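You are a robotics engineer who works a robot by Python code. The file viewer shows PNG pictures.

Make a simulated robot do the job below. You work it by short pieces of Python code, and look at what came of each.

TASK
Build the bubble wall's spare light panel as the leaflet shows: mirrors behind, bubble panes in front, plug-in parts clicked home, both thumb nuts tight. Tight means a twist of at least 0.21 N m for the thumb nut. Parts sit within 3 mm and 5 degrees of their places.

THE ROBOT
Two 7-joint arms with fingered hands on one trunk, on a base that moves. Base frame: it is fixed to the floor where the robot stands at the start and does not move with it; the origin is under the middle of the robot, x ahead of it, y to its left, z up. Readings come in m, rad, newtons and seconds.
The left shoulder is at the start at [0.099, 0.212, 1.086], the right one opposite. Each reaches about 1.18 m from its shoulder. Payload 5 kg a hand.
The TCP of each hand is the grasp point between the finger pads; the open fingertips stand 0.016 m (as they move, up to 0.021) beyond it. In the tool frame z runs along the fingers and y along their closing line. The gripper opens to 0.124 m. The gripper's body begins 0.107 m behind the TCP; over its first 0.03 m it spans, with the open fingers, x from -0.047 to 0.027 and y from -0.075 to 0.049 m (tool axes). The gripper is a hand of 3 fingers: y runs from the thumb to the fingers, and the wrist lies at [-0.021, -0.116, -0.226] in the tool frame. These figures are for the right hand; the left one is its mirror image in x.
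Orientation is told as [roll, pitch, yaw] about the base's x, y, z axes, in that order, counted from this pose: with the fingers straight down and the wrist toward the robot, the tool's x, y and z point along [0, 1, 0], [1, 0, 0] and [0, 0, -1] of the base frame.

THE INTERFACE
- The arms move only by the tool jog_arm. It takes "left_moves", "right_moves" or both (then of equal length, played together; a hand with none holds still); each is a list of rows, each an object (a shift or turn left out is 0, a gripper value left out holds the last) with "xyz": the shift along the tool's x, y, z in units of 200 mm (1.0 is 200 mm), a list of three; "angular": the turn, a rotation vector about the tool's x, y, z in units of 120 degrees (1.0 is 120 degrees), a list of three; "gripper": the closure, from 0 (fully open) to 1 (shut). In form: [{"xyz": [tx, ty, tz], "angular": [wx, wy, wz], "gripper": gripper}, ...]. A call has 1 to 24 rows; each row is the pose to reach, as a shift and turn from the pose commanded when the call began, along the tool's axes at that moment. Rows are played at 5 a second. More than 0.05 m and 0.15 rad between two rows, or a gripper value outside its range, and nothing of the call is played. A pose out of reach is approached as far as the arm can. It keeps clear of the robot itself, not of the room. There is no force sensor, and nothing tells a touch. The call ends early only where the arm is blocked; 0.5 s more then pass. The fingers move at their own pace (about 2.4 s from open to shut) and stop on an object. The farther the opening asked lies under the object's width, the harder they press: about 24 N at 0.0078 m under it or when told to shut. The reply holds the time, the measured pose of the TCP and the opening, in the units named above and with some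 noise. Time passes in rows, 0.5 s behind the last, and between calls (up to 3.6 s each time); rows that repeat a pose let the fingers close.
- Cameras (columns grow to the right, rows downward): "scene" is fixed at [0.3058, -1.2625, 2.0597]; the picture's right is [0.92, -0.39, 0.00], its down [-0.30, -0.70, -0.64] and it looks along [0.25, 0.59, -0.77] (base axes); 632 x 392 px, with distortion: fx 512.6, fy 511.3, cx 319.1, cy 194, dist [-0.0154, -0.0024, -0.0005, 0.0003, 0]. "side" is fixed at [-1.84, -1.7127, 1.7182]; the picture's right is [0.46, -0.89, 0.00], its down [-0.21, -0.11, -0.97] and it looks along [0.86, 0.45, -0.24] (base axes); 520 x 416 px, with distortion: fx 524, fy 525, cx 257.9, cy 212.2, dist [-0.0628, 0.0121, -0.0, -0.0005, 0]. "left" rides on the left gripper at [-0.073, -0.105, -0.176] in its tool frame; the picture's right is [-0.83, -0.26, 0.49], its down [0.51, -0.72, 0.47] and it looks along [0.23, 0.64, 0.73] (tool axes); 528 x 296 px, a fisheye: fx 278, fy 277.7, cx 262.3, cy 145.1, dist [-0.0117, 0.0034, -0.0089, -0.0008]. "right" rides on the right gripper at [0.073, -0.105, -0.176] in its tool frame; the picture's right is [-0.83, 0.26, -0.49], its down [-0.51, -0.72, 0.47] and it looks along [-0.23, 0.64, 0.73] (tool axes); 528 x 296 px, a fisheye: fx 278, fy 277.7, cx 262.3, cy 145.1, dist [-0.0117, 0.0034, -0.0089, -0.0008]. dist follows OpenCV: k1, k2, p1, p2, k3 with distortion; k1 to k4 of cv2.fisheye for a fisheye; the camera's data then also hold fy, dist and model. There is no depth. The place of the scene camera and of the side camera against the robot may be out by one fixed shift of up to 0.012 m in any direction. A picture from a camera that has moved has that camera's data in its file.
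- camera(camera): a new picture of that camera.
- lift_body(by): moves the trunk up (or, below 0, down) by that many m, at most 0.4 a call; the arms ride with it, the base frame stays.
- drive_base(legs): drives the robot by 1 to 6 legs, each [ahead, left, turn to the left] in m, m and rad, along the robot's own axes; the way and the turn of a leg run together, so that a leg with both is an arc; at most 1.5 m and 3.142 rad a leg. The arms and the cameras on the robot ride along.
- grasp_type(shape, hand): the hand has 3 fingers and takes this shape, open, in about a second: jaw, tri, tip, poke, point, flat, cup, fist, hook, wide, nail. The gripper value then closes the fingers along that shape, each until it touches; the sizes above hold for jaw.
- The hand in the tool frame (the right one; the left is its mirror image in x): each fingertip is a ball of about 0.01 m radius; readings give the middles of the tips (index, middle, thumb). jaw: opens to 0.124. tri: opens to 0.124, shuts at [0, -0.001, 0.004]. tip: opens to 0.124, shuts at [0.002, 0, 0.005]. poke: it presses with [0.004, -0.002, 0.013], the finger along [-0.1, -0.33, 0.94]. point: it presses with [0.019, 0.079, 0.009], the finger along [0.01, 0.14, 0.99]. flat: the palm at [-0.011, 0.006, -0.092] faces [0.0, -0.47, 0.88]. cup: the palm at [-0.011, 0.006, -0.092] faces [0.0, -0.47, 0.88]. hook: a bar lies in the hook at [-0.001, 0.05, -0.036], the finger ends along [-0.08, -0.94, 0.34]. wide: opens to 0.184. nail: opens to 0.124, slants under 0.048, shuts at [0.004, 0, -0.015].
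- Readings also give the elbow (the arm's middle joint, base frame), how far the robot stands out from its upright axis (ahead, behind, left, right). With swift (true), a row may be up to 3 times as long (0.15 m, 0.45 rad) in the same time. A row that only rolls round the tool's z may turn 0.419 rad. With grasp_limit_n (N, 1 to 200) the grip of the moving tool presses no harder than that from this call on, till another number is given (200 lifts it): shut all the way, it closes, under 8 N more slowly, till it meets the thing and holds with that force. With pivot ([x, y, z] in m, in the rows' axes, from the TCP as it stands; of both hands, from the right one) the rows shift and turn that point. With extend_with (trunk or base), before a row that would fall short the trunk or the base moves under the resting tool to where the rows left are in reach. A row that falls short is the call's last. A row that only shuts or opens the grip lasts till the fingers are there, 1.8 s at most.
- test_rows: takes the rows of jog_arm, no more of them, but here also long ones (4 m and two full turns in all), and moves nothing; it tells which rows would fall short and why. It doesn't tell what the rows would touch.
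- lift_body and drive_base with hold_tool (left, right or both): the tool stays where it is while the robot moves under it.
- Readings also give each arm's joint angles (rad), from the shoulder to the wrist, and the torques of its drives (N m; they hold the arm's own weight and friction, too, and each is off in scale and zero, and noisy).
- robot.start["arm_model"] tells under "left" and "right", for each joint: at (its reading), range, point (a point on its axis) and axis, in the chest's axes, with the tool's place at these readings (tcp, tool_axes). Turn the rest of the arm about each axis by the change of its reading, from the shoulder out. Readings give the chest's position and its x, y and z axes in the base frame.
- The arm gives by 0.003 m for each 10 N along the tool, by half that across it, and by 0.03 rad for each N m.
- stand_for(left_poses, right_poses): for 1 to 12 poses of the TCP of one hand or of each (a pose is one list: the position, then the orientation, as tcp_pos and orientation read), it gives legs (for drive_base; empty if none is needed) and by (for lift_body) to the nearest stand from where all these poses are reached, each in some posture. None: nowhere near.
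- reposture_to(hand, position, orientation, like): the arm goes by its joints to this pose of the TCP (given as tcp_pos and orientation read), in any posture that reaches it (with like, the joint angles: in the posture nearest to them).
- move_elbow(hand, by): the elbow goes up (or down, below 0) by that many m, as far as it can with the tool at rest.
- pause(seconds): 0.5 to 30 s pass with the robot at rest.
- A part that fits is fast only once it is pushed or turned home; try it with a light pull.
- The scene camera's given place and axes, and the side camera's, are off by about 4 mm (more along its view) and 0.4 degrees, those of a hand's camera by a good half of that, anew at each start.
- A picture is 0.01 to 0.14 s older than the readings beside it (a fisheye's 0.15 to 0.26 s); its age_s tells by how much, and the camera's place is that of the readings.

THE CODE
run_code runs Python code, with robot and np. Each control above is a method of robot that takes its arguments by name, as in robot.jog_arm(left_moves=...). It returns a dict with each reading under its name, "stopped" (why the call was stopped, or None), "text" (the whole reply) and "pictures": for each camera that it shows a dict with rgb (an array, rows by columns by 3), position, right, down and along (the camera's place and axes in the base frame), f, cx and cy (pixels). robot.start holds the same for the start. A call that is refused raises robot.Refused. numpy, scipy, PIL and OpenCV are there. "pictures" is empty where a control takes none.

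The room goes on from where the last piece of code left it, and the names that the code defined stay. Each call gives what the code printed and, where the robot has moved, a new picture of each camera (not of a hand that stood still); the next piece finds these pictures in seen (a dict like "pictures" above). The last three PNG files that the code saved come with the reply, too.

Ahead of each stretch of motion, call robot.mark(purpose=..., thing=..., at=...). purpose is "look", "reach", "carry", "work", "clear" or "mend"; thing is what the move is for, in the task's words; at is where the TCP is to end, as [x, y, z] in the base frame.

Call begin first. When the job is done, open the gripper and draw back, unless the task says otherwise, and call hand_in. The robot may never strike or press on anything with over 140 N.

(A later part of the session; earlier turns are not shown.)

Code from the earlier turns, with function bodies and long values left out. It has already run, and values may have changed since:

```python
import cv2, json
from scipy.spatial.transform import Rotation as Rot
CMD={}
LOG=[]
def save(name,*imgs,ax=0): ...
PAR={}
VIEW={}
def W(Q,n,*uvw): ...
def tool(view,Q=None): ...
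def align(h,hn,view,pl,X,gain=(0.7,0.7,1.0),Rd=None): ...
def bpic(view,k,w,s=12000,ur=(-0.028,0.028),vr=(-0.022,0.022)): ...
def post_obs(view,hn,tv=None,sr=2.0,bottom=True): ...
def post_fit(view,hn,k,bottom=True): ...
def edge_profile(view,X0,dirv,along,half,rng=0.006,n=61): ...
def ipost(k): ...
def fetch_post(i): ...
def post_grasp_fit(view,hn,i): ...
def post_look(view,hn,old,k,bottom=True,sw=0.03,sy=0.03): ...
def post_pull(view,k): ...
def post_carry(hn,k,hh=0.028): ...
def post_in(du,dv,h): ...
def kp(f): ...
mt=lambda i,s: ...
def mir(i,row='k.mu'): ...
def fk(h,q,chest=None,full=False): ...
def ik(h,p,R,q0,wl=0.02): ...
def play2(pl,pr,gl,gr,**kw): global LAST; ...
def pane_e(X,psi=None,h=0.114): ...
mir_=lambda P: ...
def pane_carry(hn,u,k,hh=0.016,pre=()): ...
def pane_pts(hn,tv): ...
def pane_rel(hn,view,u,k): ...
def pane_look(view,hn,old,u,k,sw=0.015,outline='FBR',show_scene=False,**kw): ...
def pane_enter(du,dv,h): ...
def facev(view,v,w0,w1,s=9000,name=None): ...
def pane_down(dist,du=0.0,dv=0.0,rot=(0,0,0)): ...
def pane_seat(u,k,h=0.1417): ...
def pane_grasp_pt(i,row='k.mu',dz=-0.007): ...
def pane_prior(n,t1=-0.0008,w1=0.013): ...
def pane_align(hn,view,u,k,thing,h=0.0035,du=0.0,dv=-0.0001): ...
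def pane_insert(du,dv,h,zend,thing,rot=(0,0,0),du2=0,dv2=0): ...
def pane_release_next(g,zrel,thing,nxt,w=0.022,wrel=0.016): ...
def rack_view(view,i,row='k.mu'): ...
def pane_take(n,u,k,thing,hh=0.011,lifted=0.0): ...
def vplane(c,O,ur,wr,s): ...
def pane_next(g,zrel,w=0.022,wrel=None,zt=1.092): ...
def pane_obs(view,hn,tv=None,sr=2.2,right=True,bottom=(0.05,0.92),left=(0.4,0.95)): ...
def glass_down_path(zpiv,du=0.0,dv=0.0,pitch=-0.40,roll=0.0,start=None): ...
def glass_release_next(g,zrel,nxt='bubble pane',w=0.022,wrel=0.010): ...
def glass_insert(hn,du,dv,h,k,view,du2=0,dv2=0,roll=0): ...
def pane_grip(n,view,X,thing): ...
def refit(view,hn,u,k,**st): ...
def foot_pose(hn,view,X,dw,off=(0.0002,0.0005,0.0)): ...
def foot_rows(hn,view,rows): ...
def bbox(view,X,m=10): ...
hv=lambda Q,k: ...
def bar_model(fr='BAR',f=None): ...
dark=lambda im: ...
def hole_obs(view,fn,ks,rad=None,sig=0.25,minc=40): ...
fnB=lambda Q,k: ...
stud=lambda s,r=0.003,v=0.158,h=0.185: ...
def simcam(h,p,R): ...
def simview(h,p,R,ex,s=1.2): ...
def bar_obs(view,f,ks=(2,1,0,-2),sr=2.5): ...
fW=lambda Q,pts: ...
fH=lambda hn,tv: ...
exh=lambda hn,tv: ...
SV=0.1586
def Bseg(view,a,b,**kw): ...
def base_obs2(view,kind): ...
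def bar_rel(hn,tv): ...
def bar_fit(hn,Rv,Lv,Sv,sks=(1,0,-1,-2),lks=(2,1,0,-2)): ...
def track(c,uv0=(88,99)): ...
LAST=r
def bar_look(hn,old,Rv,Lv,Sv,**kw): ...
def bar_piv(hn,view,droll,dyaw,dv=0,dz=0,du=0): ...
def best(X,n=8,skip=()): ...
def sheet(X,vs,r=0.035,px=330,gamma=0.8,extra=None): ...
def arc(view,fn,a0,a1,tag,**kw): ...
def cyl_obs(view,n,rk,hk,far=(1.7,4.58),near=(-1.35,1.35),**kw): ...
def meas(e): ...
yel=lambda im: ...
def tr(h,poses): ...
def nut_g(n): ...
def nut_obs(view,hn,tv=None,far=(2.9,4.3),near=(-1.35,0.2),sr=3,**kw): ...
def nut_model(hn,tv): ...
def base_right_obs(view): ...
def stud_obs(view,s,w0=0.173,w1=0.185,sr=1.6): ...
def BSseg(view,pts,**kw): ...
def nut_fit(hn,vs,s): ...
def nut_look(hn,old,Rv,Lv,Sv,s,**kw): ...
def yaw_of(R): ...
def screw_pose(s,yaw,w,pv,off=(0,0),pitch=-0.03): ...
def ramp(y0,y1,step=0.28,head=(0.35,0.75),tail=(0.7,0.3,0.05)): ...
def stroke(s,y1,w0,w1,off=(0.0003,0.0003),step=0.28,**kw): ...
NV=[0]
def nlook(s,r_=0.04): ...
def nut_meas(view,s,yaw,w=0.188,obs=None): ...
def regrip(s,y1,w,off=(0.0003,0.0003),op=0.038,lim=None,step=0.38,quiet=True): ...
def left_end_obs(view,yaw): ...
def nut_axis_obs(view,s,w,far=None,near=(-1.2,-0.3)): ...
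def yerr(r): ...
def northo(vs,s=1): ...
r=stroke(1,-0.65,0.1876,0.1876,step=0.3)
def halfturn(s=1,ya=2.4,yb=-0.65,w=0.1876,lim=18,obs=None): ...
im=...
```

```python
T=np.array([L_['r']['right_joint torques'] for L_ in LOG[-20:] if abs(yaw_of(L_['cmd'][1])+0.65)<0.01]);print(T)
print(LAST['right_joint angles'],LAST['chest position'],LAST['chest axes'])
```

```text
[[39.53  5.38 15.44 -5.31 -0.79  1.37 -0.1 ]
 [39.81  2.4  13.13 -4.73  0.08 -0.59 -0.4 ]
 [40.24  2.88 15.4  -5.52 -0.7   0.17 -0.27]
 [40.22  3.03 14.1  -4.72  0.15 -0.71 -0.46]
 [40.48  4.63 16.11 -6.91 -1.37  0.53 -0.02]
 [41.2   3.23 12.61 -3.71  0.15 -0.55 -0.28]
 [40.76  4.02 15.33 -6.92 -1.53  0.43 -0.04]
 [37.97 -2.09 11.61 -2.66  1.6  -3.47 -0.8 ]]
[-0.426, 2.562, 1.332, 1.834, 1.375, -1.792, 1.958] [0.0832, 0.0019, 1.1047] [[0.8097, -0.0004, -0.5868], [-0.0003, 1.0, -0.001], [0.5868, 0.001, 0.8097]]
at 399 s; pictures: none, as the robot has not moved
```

```python
def jac(h,q,X):
    p0,R0=fk(h,q);J=np.zeros((6,7))
    for i in range(7):
        d=np.array(q,float);d[i]+=1e-5;p,R=fk(h,d);w=Rot.from_matrix(R@R0.T).as_rotvec()/1e-5
        J[3:,i]=w;J[:3,i]=(p-p0)/1e-5+np.cross(w,X-p0)
    return J
q=LAST['right_joint angles'];X=W(PAR,'B',0,SV,0.182);X=X+fk('right',q)[0]-np.array(LAST['right_tcp_pos'])
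J=jac('right',q,X);print(np.round(J,3))
sg=np.array([1.0,1.0,1.0,0.5,0.3,0.2,0.06])
m=T[:-1].mean(0)
for t in T:
    A=J.T/sg[:,None];b=(t-m)/sg
    A2=np.vstack([A,np.diag([1/50,1/50,1/50,1/0.2,1/0.2,1/2])]);w=np.linalg.lstsq(A2,np.r_[b,np.zeros(6)],rcond=None)[0]
    print(np.round(w,2),np.round(t-m-J.T@w,2))
print(np.sqrt(np.diag(np.linalg.inv(A2.T@A2))))
```

```text
[[ 0.035 -0.075 -0.016 -0.336 -0.215  0.108  0.041]
 [ 0.001  0.553  0.298  0.175  0.079  0.229  0.025]
 [ 0.657 -0.043  0.422 -0.175 -0.117 -0.035  0.008]
 [ 0.    -0.495  0.727 -0.368  0.37   0.765  0.433]
 [-1.     0.001 -0.547  0.199  0.927 -0.272 -0.454]
 [ 0.001  0.869  0.415  0.908 -0.053  0.584 -0.779]]
[ 2.79  3.7  -1.18  0.01 -0.02  0.11] [-0.13 -0.25  0.23  0.08 -0.03  0.01  0.  ]
[-2.67 -2.21 -1.19  0.04  0.02  0.01] [ 0.39 -0.27 -0.36 -0.05  0.08  0.04 -0.  ]
[ 0.35 -0.28  0.41  0.05 -0.    0.1 ] [-0.37 -0.64  0.65  0.05  0.01  0.02  0.  ]
[-3.51 -1.89  0.1   0.01  0.04  0.03] [ 0.01  0.14 -0.02 -0.18  0.09  0.   -0.  ]
[ 3.55  1.19  1.32 -0.05  0.05 -0.08] [-0.79  0.69  0.76 -0.24 -0.   -0.07 -0.  ]
[-4.31 -0.86 -0.53 -0.01 -0.1  -0.13] [ 1.28 -0.19 -1.57  0.43 -0.11  0.05  0.01]
[ 3.8   0.35  1.08 -0.05  0.01 -0.05] [-0.39  0.52  0.31 -0.09 -0.04 -0.05 -0.  ]
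[-12.39  -9.97  -2.33   0.08  -0.02  -0.21] [-0.39 -1.03  0.8   0.13  0.    0.04  0.  ]
[1.1    0.9842 1.2281 0.1826 0.1819 0.1344]
at 399 s; pictures: none, as the robot has not moved
```

```python
a=VIEW['Ln7']['rgb'].astype(float);b=VIEW['Ln8']['rgb'].astype(float)
a2=VIEW['Sn7']['rgb'].astype(float);b2=VIEW['Sn8']['rgb'].astype(float)
d=np.clip(128+4*(b-a),0,255).astype(np.uint8);d2=np.clip(128+4*(b2-a2),0,255).astype(np.uint8)
up=lambda x,k:cv2.resize(x,None,fx=k,fy=k,interpolation=cv2.INTER_CUBIC)
save('a.png',up(b.astype(np.uint8),3));save('b.png',up(d,3));save('c.png',up(d2[50:260,230:420],4))
```

```text
at 399 s; pictures: a.png, b.png, c.png
```

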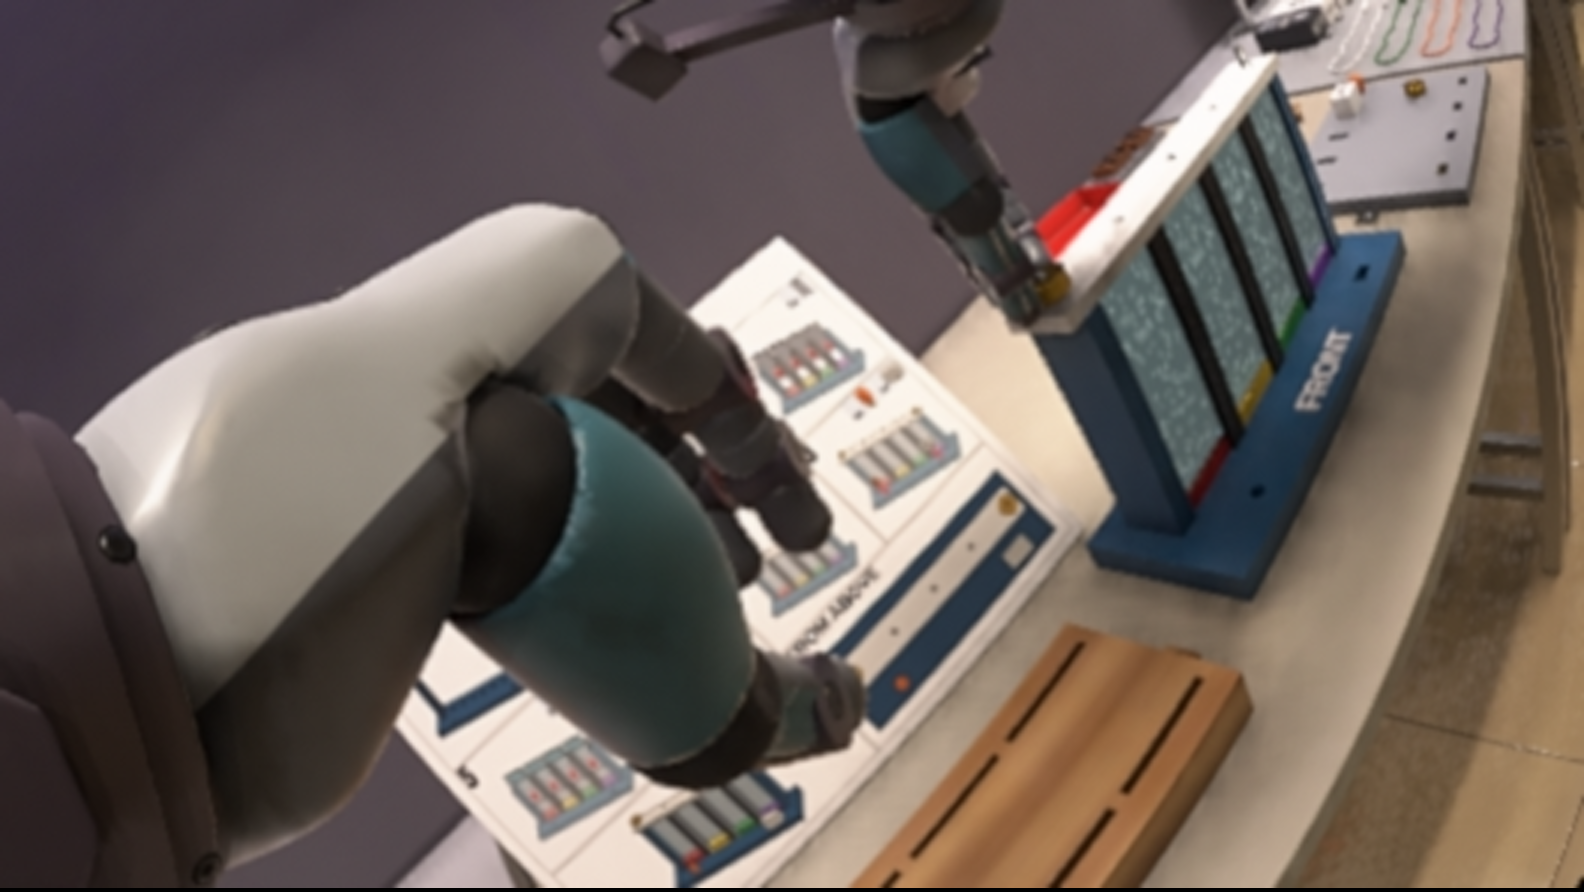

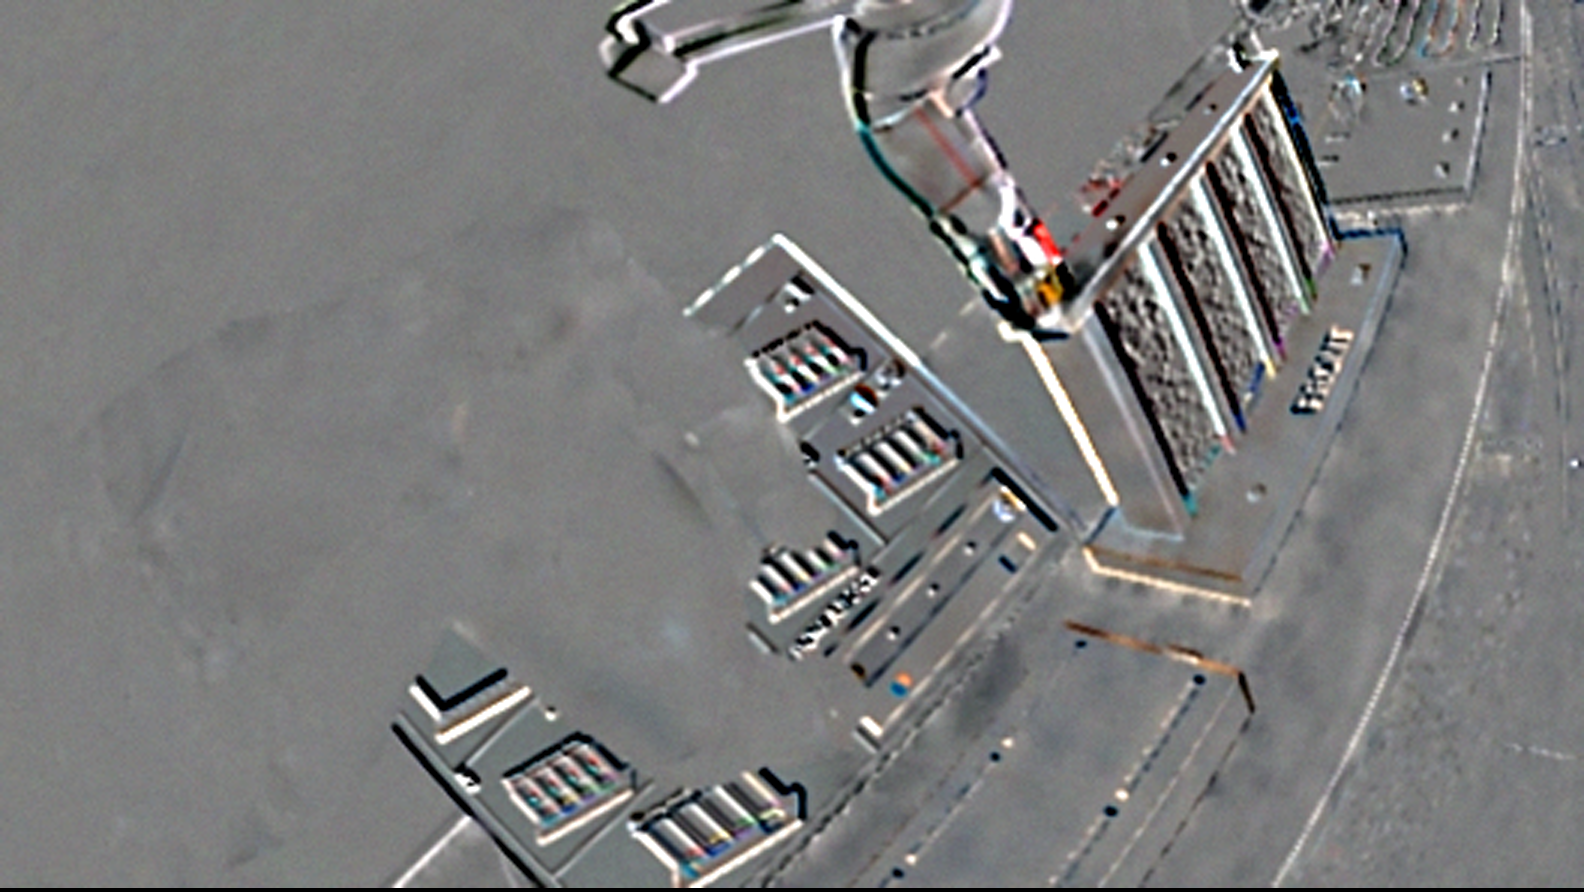

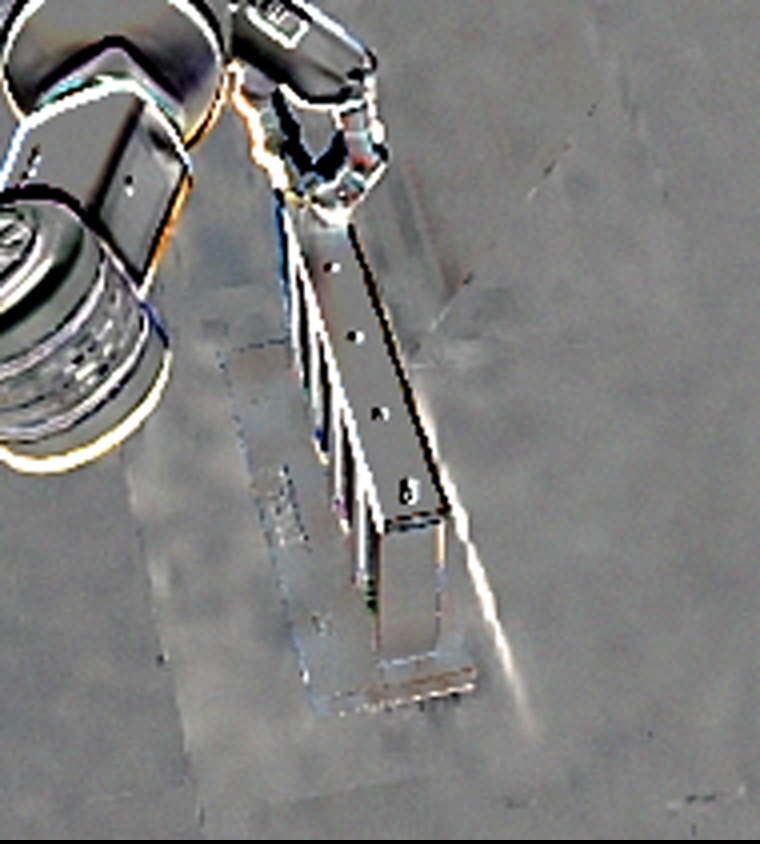

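```python
PVN=(-0.0017,0.0005)
r=regrip(1,-0.05,0.1876,lim=24,op=0.040,step=0.25)
im=nlook(1);v=f'Rn{NV[0]}';nut_meas(v,1,-0.05,w=0.184);print('lag',yaw_of(tool(v)[1])+0.05)
TQ0=np.array(r['right_joint torques'])
a2=VIEW['Sn7']['rgb'].astype(float);b2=VIEW[f'Sn{NV[0]}']['rgb'].astype(float)
d2=np.clip(128+4*(b2-a2),0,255).astype(np.uint8)
save('a.png',im);save('b.png',northo(['Rn6','Rn7',v]));save('c.png',up(d2[50:260,230:420],4))
```

```text
right t 402.0 stop None pos [ 0.7566 -0.1244  1.0606] err mm [ 0.5 -0.8 -0.1] rot err [ 0.    -0.    -0.003] open 0.0193
   q [-0.436, 2.396, 1.37, 1.953, 1.297, -1.47, 1.438] tq [36.91, 2.78, 14.69, -6.44, -1.29, 0.43, -0.13]
[[0.0087, 0.0206, 0.005], [-0.0156, 0.0213, 0.0059], [-0.0009, -0.0231, 0.004]] [-0.254 -0.28   0.395]
['Rn9', 'Ln9', 'Sn9'] tool [-0.0009  0.1595  0.1873]
{'Rn9': (39, 0.34)}
Rn9N.u=0.0(0.1)  Rn9N.v=0.0(0.1)  Rn9N.w=184.2(0.6)
Rn9 tool [ -1.1 160.3 186.9] nut in tool [-1.7  1.1  2.8]
lag -0.0030674287154953406
at 402 s; pictures: scene, right, side, a.png, b.png, c.png
```

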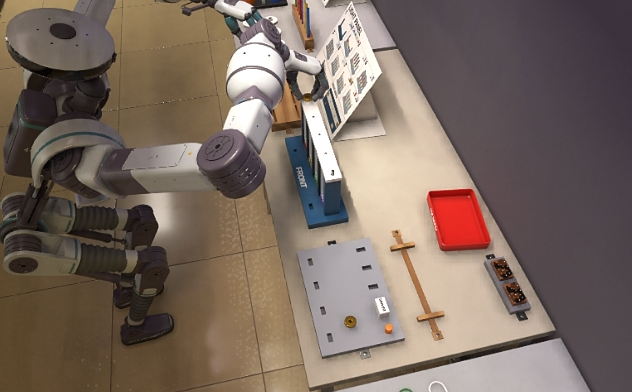

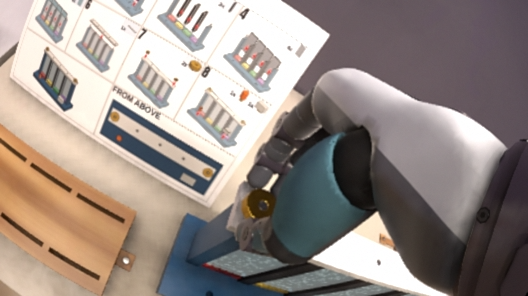

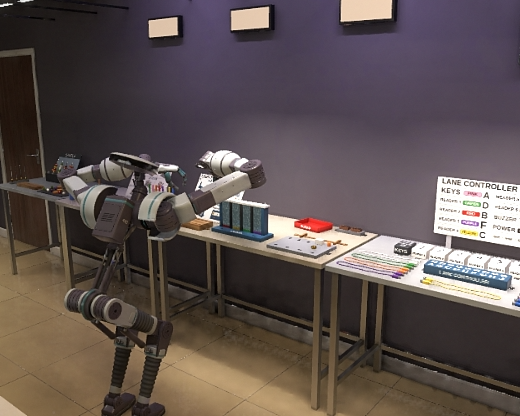

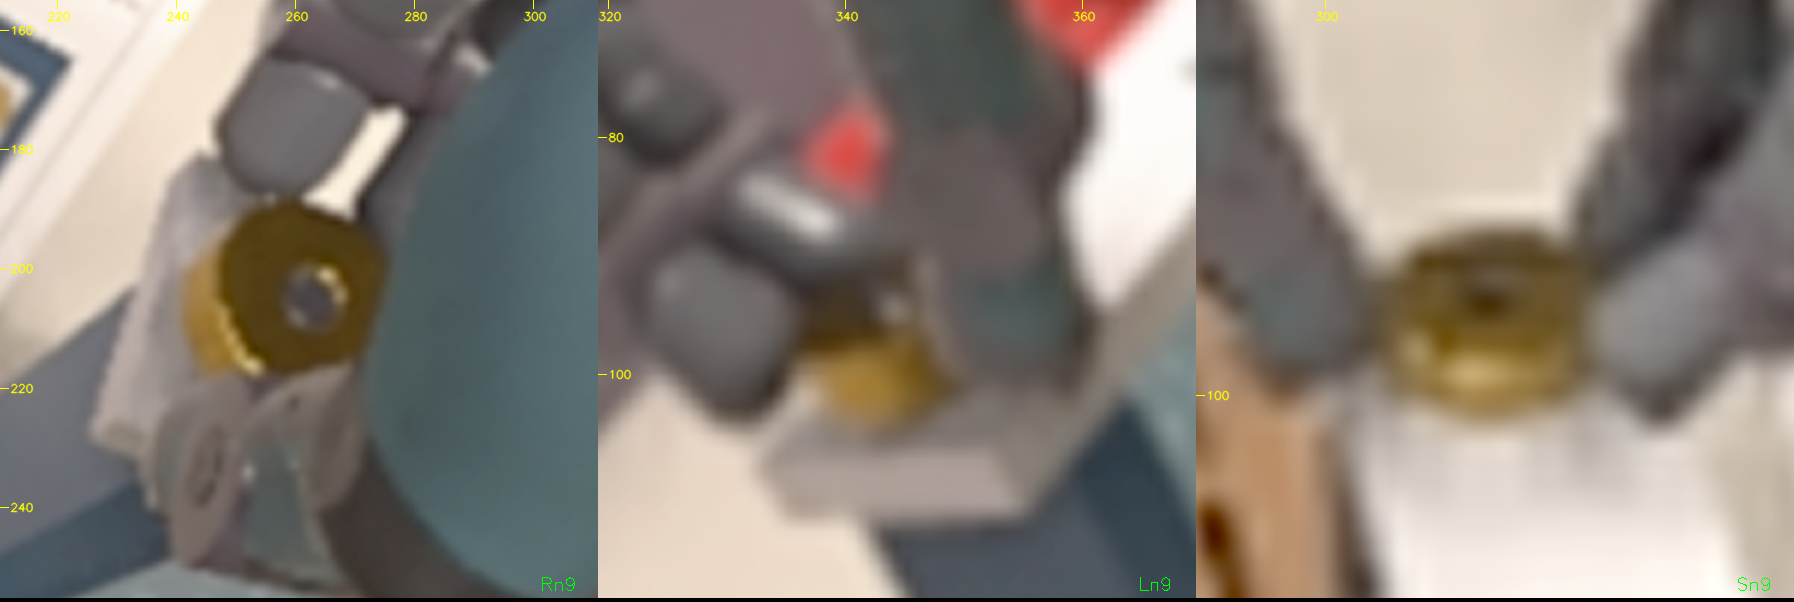

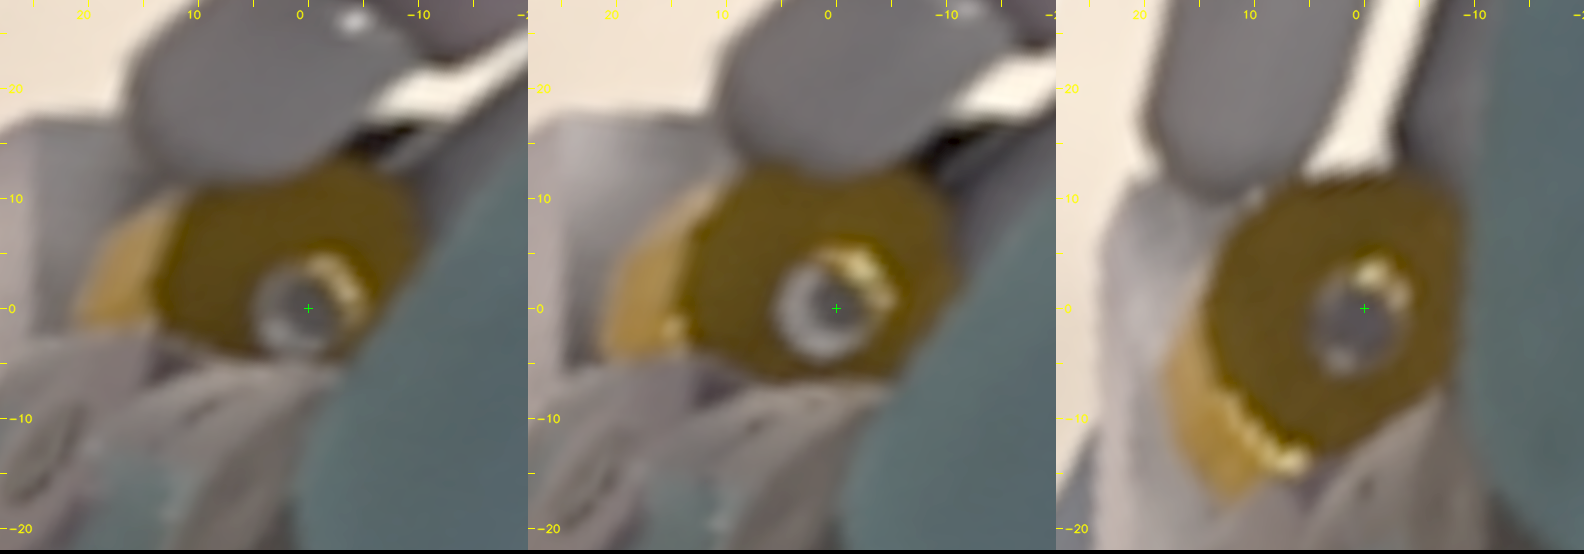

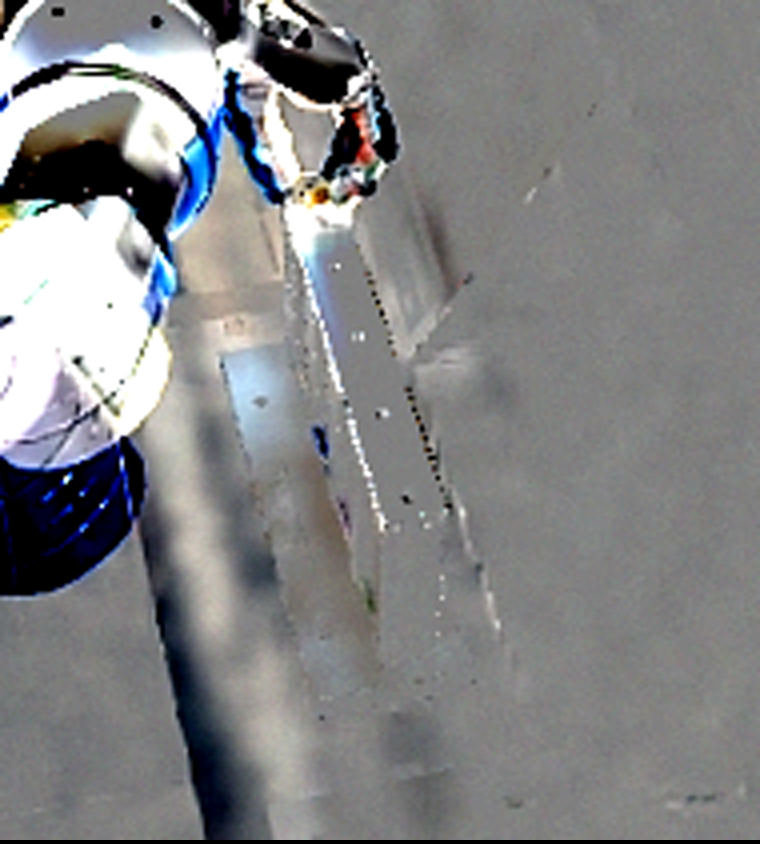

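```python
r=stroke(1,-0.35,0.1876,0.1876,step=0.12)
im=nlook(1);v=f'Rn{NV[0]}';nut_meas(v,1,-0.35,w=0.184);print('yerr',yerr(r),'lag',yaw_of(tool(v)[1])+0.35)
b2=VIEW[f'Sn{NV[0]}']['rgb'].astype(float)
d2=np.clip(128+4*(b2-a2),0,255).astype(np.uint8)
save('a.png',im);save('b.png',northo(['Rn7','Rn9',v]));save('c.png',up(d2[50:260,230:420],4))
```

```text
right t 403.6 stop None pos [ 0.7584 -0.1216  1.0606] err mm [ 1.8  2.  -0.1] rot err [ 0.001 -0.003  0.006] open 0.0196
   q [-0.417, 2.477, 1.344, 1.913, 1.321, -1.635, 1.707] tq [38.12, 1.21, 13.56, -7.12, -1.84, -1.15, -0.06]
[[0.0079, 0.019, 0.0039], [-0.016, 0.0214, 0.0049], [-0.0033, -0.0207, 0.0034]]
['Rn10', 'Ln10', 'Sn10'] tool [0.0012 0.1619 0.1879]
{'Rn10': (46, 0.4)}
Rn10N.u=0.0(0.1)  Rn10N.v=0.0(0.1)  Rn10N.w=183.8(0.5)
Rn10 tool [ -0.2 162.7 187.4] nut in tool [-3.8  1.5  3.7]
yerr 0.00566369428301548 lag 0.005342642459467084
at 404 s; pictures: scene, right, side, a.png, b.png, c.png
```

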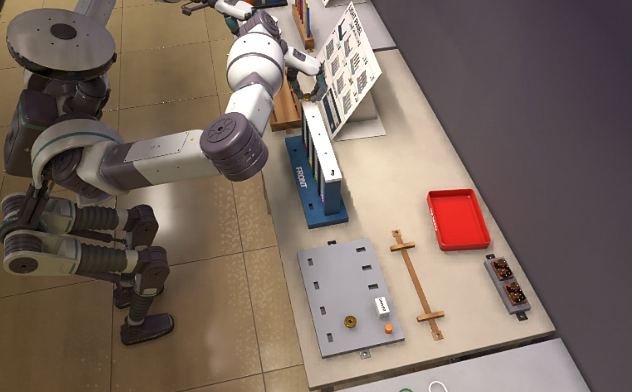

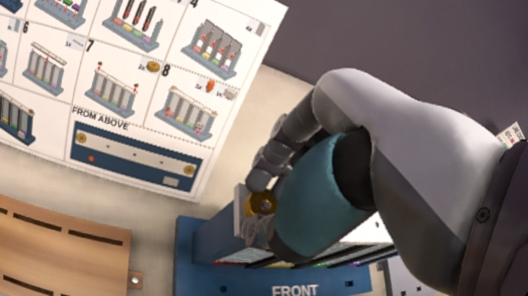

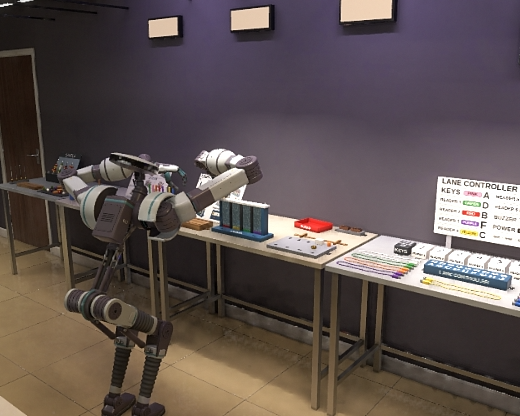

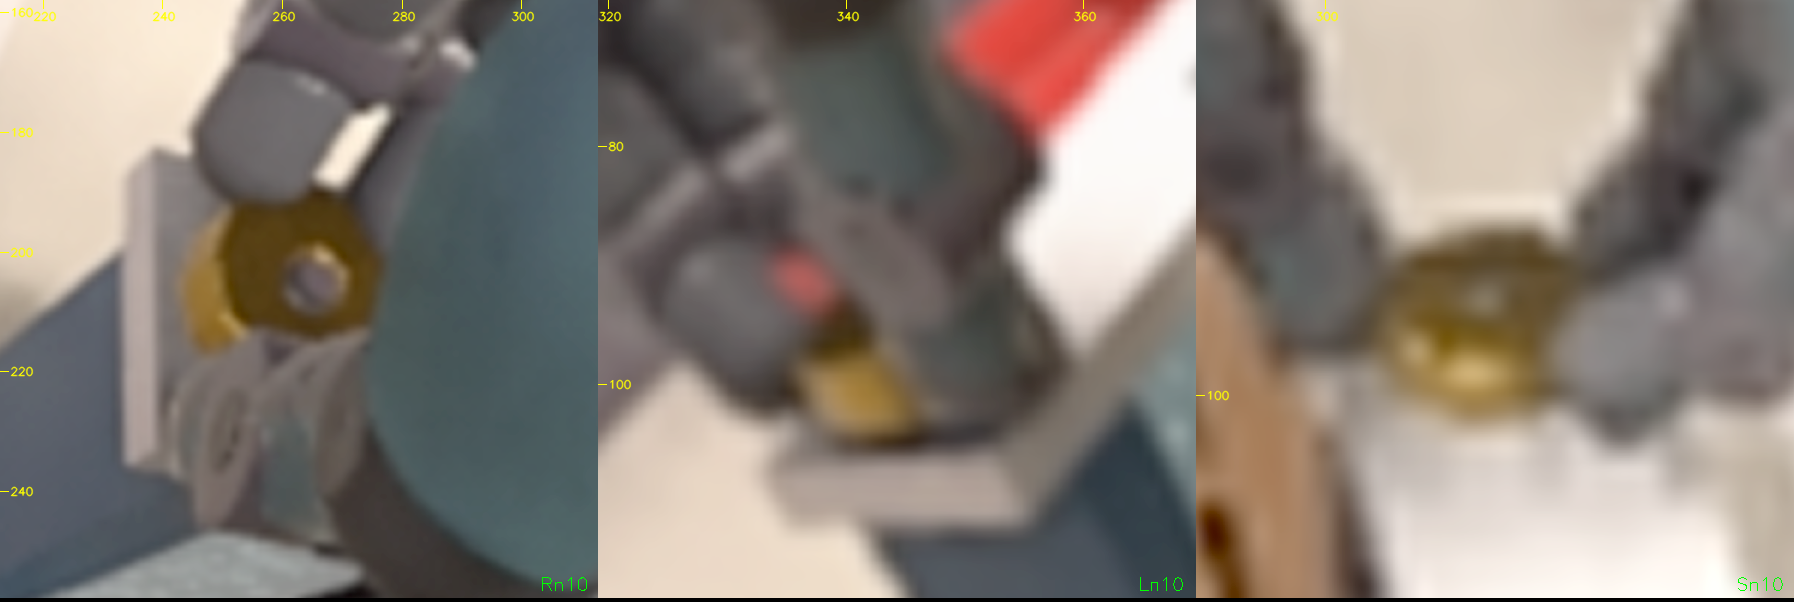

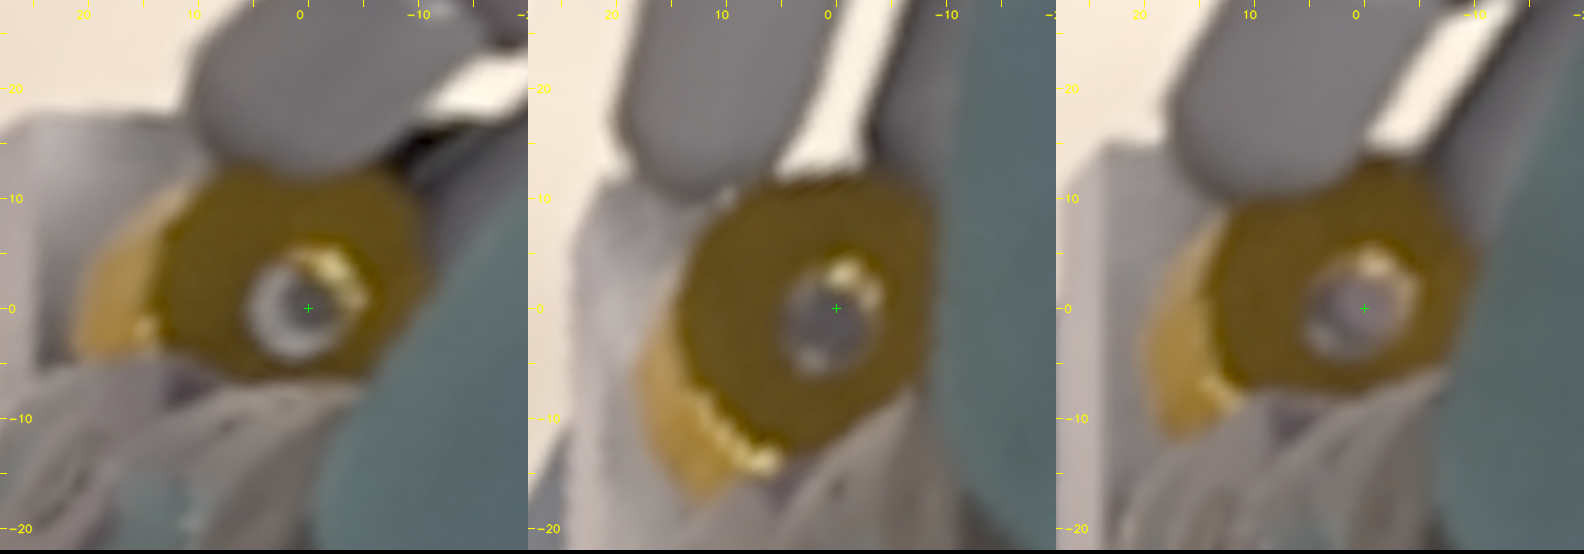

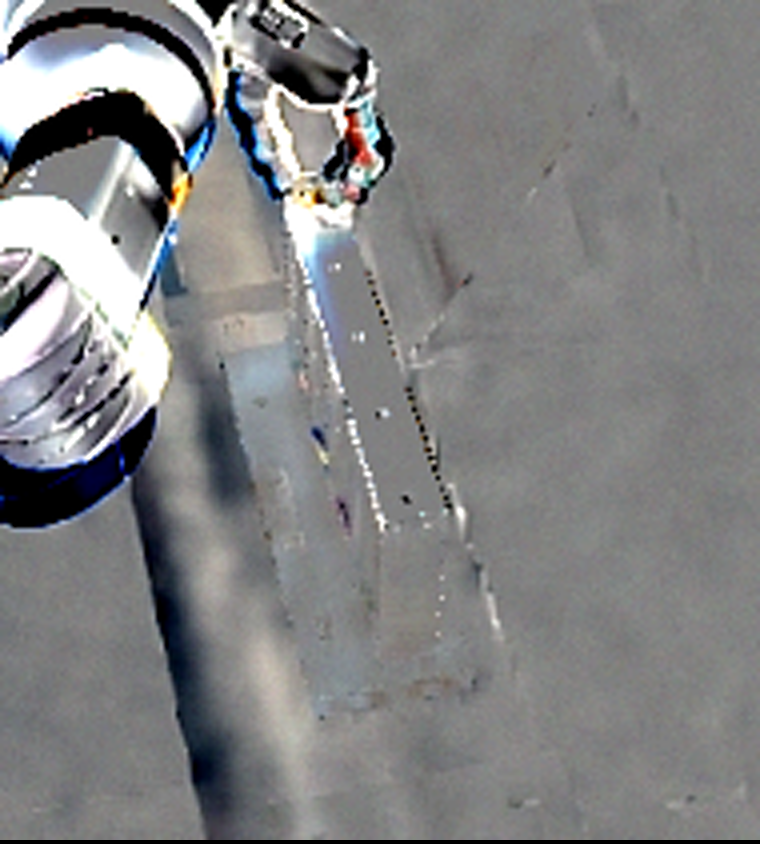

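```python
r=stroke(1,-0.65,0.1876,0.1876,step=0.12)
im=nlook(1);v=f'Rn{NV[0]}';nut_meas(v,1,-0.65,w=0.184);print('yerr',yerr(r),'lag',yaw_of(tool(v)[1])+0.65)
b2=VIEW[f'Sn{NV[0]}']['rgb'].astype(float)
d2=np.clip(128+4*(b2-a2),0,255).astype(np.uint8)
t=np.array(r['right_joint torques']);w=np.linalg.lstsq(A2,np.r_[(t-m)/sg,np.zeros(6)],rcond=None)[0];print('wrench',np.round(w,2),np.round(t-m-J.T@w,2))
save('a.png',im);save('b.png',northo(['Rn9','Rn10',v]));save('c.png',up(d2[50:260,230:420],4))
```

```text
right t 405.2 stop None pos [ 0.7605 -0.1205  1.0615] err mm [3.4 3.3 0.8] rot err [ 0.003 -0.003  0.008] open 0.0193
   q [-0.415, 2.557, 1.328, 1.841, 1.384, -1.792, 1.96] tq [40.06, -0.59, 12.61, -5.99, -0.26, -2.47, -0.54]
[[0.0081, 0.0172, 0.0038], [-0.0169, 0.0206, 0.0055], [0.0053, -0.0165, 0.0029]]
['Rn11', 'Ln11', 'Sn11'] tool [0.0026 0.1632 0.1878]
{'Rn11': (57, 0.38)}
Rn11N.u=0.0(0.1)  Rn11N.v=0.0(0.1)  Rn11N.w=183.5(0.5)
Rn11 tool [  1.6 164.  187.9] nut in tool [-5.3  1.8  4.4]
yerr 0.007721679809517718 lag 0.007914683101793107
wrench [-4.16 -8.59  0.51 -0.01  0.07 -0.13] [-0.38  0.33  0.39 -0.29  0.09 -0.03 -0.  ]
at 405 s; pictures: scene, right, side, a.png, b.png, c.png
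```

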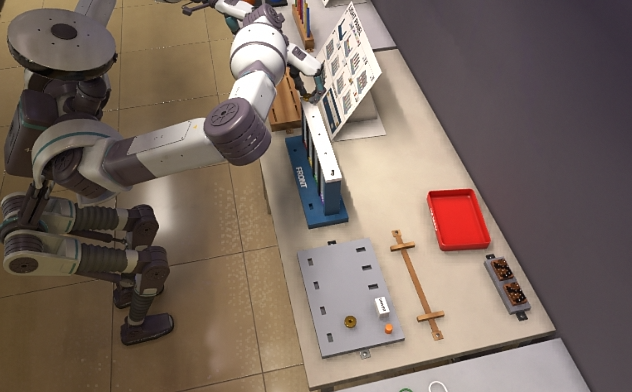

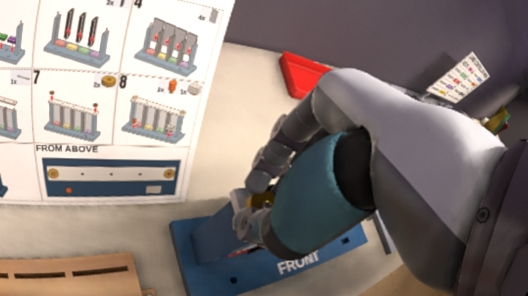

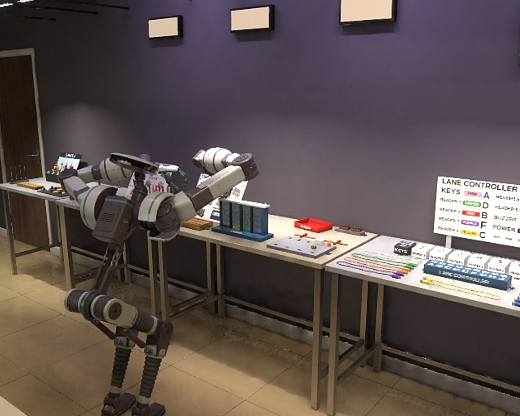

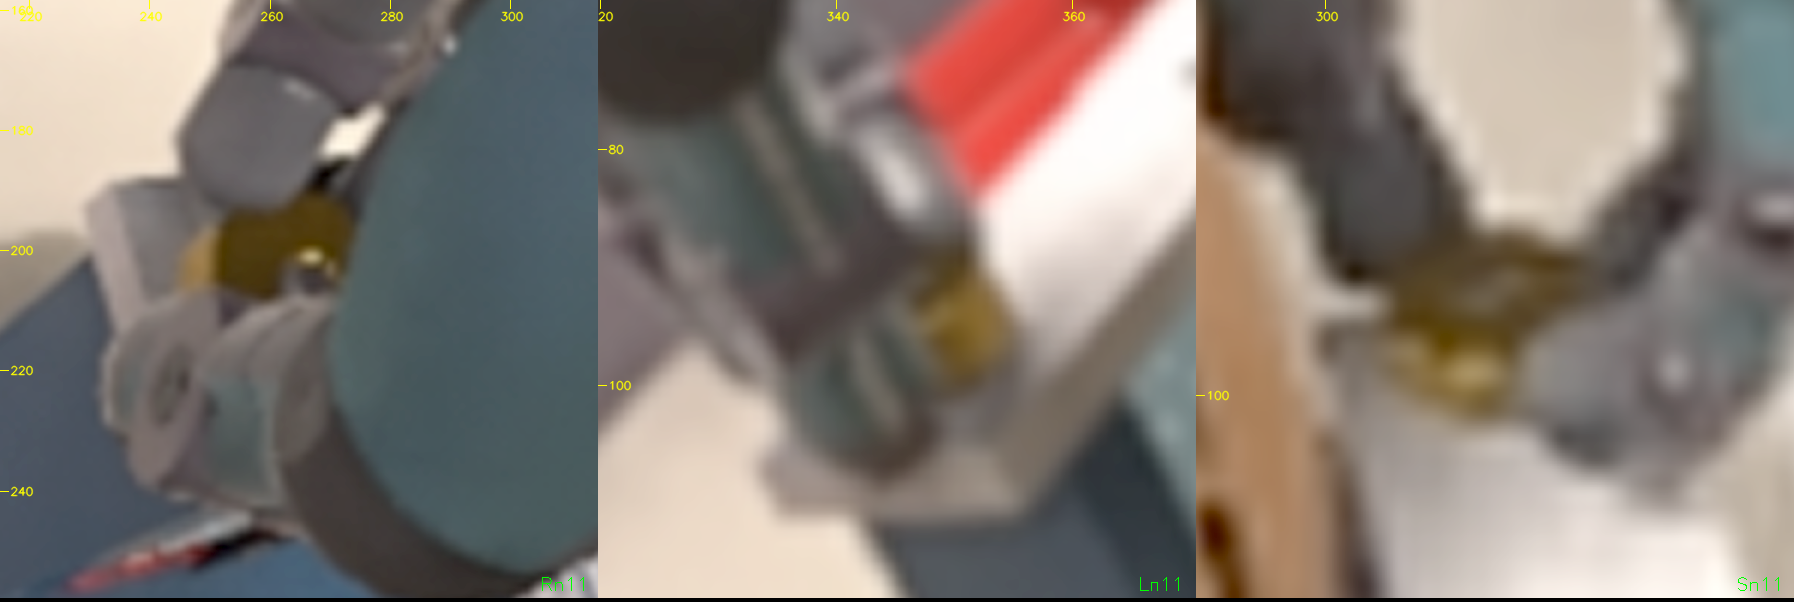

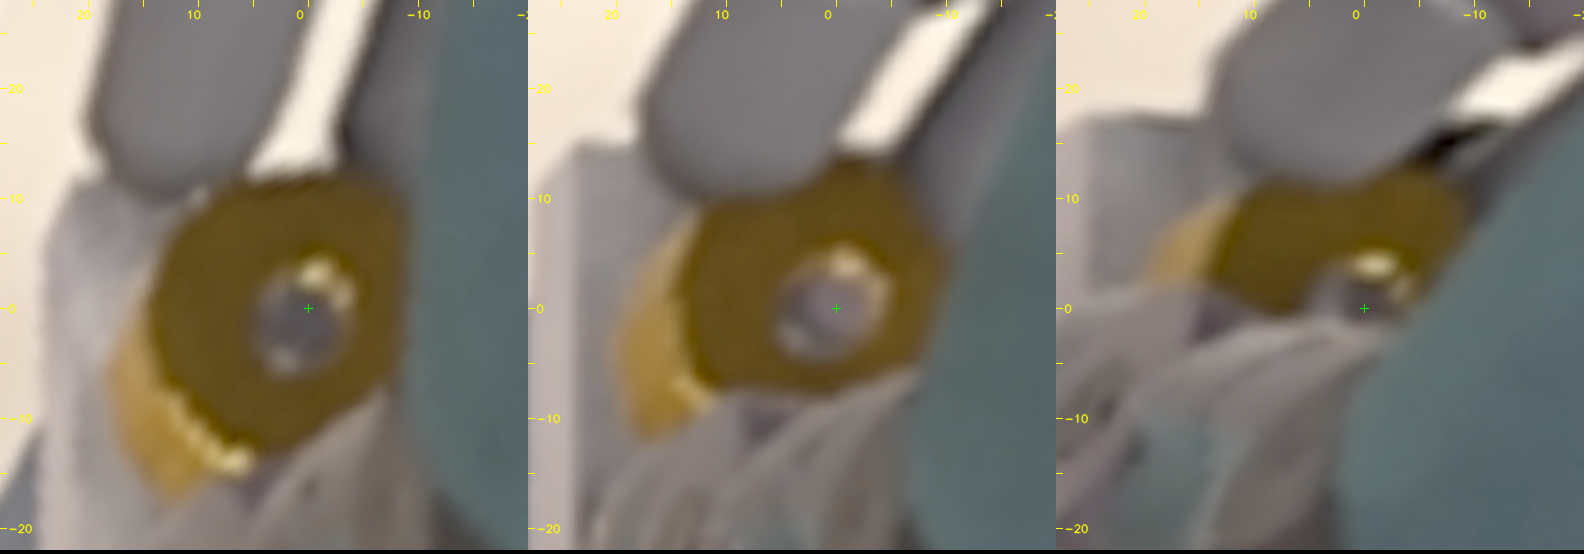

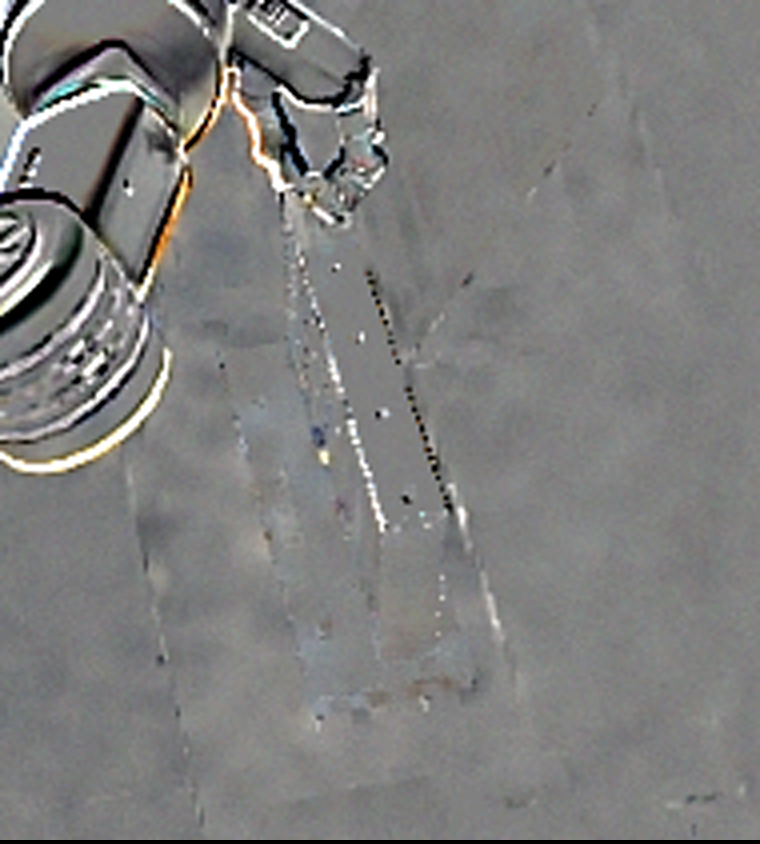

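```python
robot.mark(purpose='work',thing='thumb nut',at=[float(x) for x in CMD['right'][0]])
RS_=[LAST]+[robot.pause(seconds=0.5) for i in range(4)]
TT=np.array([r_['right_joint torques'] for r_ in RS_]);print(TT,TT.std(0,ddof=1))
for r_ in RS_: print(r_['right_fingertips'],r_['right_joint angles'])
def wrench(t,m=m,A2=A2): return np.linalg.lstsq(A2,np.r_[(t-m)/sg,np.zeros(6)],rcond=None)[0]
for t in TT: print(np.round(wrench(t),2))
print('mean',np.round(wrench(TT.mean(0)),2))
```

```text
[[40.06 -0.59 12.61 -5.99 -0.26 -2.47 -0.54]
 [41.1  -1.12 12.39 -5.51  0.02 -2.97 -0.51]
 [40.17 -0.28 13.   -4.31  0.03 -2.7  -0.37]
 [39.83 -0.04 13.73 -3.9   0.18 -2.88 -0.76]
 [40.68 -1.2  12.54 -4.75 -0.05 -2.8  -0.75]] [0.514  0.5089 0.539  0.8559 0.1601 0.1922 0.1671]
[[0.0081, 0.0172, 0.0038], [-0.0169, 0.0206, 0.0055], [0.0053, -0.0165, 0.0029]] [-0.415, 2.557, 1.328, 1.841, 1.384, -1.792, 1.96]
[[0.0081, 0.0172, 0.0038], [-0.0169, 0.0206, 0.0055], [0.004, -0.0166, 0.0032]] [-0.415, 2.557, 1.328, 1.841, 1.384, -1.792, 1.96]
[[0.0081, 0.0172, 0.0038], [-0.0153, 0.0209, 0.0051], [0.0035, -0.0179, 0.0026]] [-0.415, 2.559, 1.328, 1.841, 1.384, -1.794, 1.962]
[[0.0081, 0.0172, 0.0038], [-0.0153, 0.0209, 0.0051], [0.0035, -0.0179, 0.0026]] [-0.415, 2.559, 1.328, 1.84, 1.386, -1.794, 1.962]
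[[0.0081, 0.0172, 0.0038], [-0.0153, 0.0209, 0.0051], [0.0033, -0.018, 0.0029]] [-0.415, 2.559, 1.328, 1.84, 1.386, -1.794, 1.963]
[-4.16 -8.59  0.51 -0.01  0.07 -0.13]
[-6.5  -9.28  1.56  0.    0.03 -0.28]
[-7.35 -7.41  0.6  -0.05 -0.1  -0.4 ]
[-8.6  -8.22  1.08 -0.07 -0.07 -0.02]
[-6.86 -9.36  1.04 -0.   -0.03  0.04]
mean [-6.7  -8.57  0.96 -0.03 -0.02 -0.16]
at 407 s; pictures: scene, side
```

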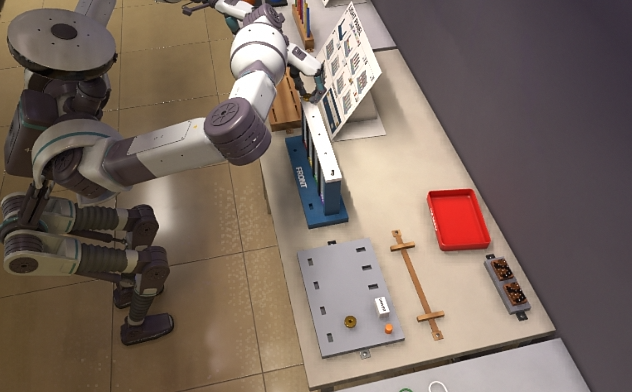

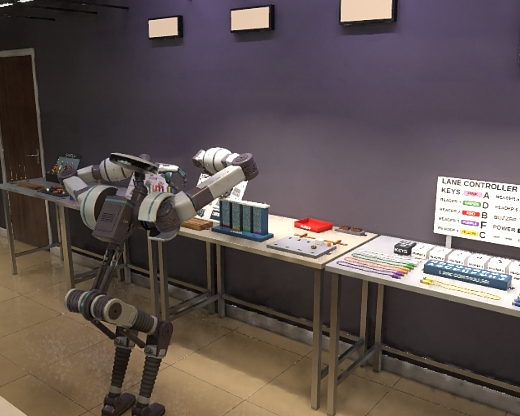

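```python
PVN=(0.0012,0.0008)
r=regrip(1,-0.25,0.187,lim=200,op=0.040,step=0.25)
r=stroke(1,-0.65,0.187,0.187,step=0.12)
RS_=[r]+[robot.pause(seconds=0.5) for i in range(4)]
TT2=np.array([r_['right_joint torques'] for r_ in RS_]);print(TT2,TT2.std(0,ddof=1))
for r_ in RS_: print(r_['right_fingertips'],r_['right_joint angles'])
for t in TT2: print(np.round(wrench(t),2))
print('mean',np.round(wrench(TT2.mean(0)),2))
im=nlook(1);v=f'Rn{NV[0]}';nut_meas(v,1,-0.65,w=0.184);print('yerr',yerr(r),'lag',yaw_of(tool(v)[1])+0.65)
b2=VIEW[f'Sn{NV[0]}']['rgb'].astype(float)
d2=np.clip(128+4*(b2-a2),0,255).astype(np.uint8)
save('a.png',im);save('b.png',northo(['Rn7','Rn11',v]));save('c.png',up(d2[50:260,230:420],4))
```

```text
right t 410.1 stop None pos [ 0.7552 -0.1267  1.0602] err mm [ 0.3 -0.6  0.1] rot err [-0.002 -0.    -0.002] open 0.0226
   q [-0.426, 2.443, 1.354, 1.936, 1.304, -1.59, 1.621] tq [37.56, 1.86, 14.13, -6.09, -1.57, 0.37, -0.09]
[[0.0098, 0.0226, 0.0055], [-0.0168, 0.0175, 0.0053], [-0.0006, -0.0234, 0.0038]] [-0.248 -0.26   0.405]
right t 412.2 stop None pos [ 0.7565 -0.1257  1.0605] err mm [ 1.7 -0.1  0.4] rot err [ 0.003 -0.004  0.011] open 0.0194
   q [-0.414, 2.55, 1.323, 1.852, 1.384, -1.791, 1.96] tq [40.59, 1.52, 14.28, -6.34, -1.13, -1.17, -0.02]
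[[0.01, 0.0201, 0.0051], [-0.0163, 0.0168, 0.0043], [-0.0048, -0.0189, 0.0022]]
[[40.59  1.52 14.28 -6.34 -1.13 -1.17 -0.02]
 [40.61 -0.06 14.6  -6.52 -1.13 -0.92  0.13]
 [40.35  1.18 14.7  -6.85 -1.15 -0.74  0.19]
 [39.71  0.97 13.55 -3.8   0.68 -1.83 -0.44]
 [38.19  1.63 13.24 -2.24  1.56 -2.   -0.73]] [1.0176 0.6732 0.6483 2.0294 1.2746 0.5569 0.3964]
[[0.01, 0.0201, 0.0051], [-0.0163, 0.0168, 0.0043], [-0.0048, -0.0189, 0.0022]] [-0.414, 2.55, 1.323, 1.852, 1.384, -1.791, 1.96]
[[0.01, 0.0201, 0.0051], [-0.0163, 0.0168, 0.0043], [-0.0051, -0.0211, 0.0033]] [-0.414, 2.55, 1.323, 1.852, 1.384, -1.791, 1.958]
[[0.01, 0.0201, 0.0051], [-0.016, 0.0161, 0.0036], [-0.0041, -0.0214, 0.0031]] [-0.414, 2.55, 1.323, 1.852, 1.384, -1.791, 1.955]
[[0.0084, 0.0176, 0.004], [-0.0172, 0.0164, 0.0047], [0.0176, -0.0107, -0.0002]] [-0.414, 2.552, 1.323, 1.848, 1.384, -1.792, 1.965]
[[0.0074, 0.0174, 0.004], [-0.0158, 0.0162, 0.0042], [0.0153, -0.0113, -0.0002]] [-0.414, 2.552, 1.323, 1.847, 1.384, -1.794, 1.969]
[-0.37 -3.79  1.17 -0.06 -0.05 -0.39]
[ 0.36 -3.72  0.97  0.07 -0.06 -0.47]
[ 1.15 -2.74  0.83  0.02 -0.01 -0.53]
[-7.39 -4.56 -0.27  0.03 -0.02 -0.23]
[-10.59  -4.4   -2.03   0.02  -0.01  -0.05]
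mean [-3.37 -3.84  0.13  0.02 -0.03 -0.34]
['Rn12', 'Ln12', 'Sn12'] tool [0.0012 0.1588 0.1878]
{'Rn12': (45, 0.48)}
Rn12N.u=0.0(0.1)  Rn12N.v=0.0(0.1)  Rn12N.w=185.6(0.6)
Rn12 tool [  0.9 159.7 187.9] nut in tool [-1.4 -0.1  2.3]
yerr 0.010751663369119993 lag 0.004280351530837501
at 414 s; pictures: scene, right, side, a.png, b.png, c.png
```

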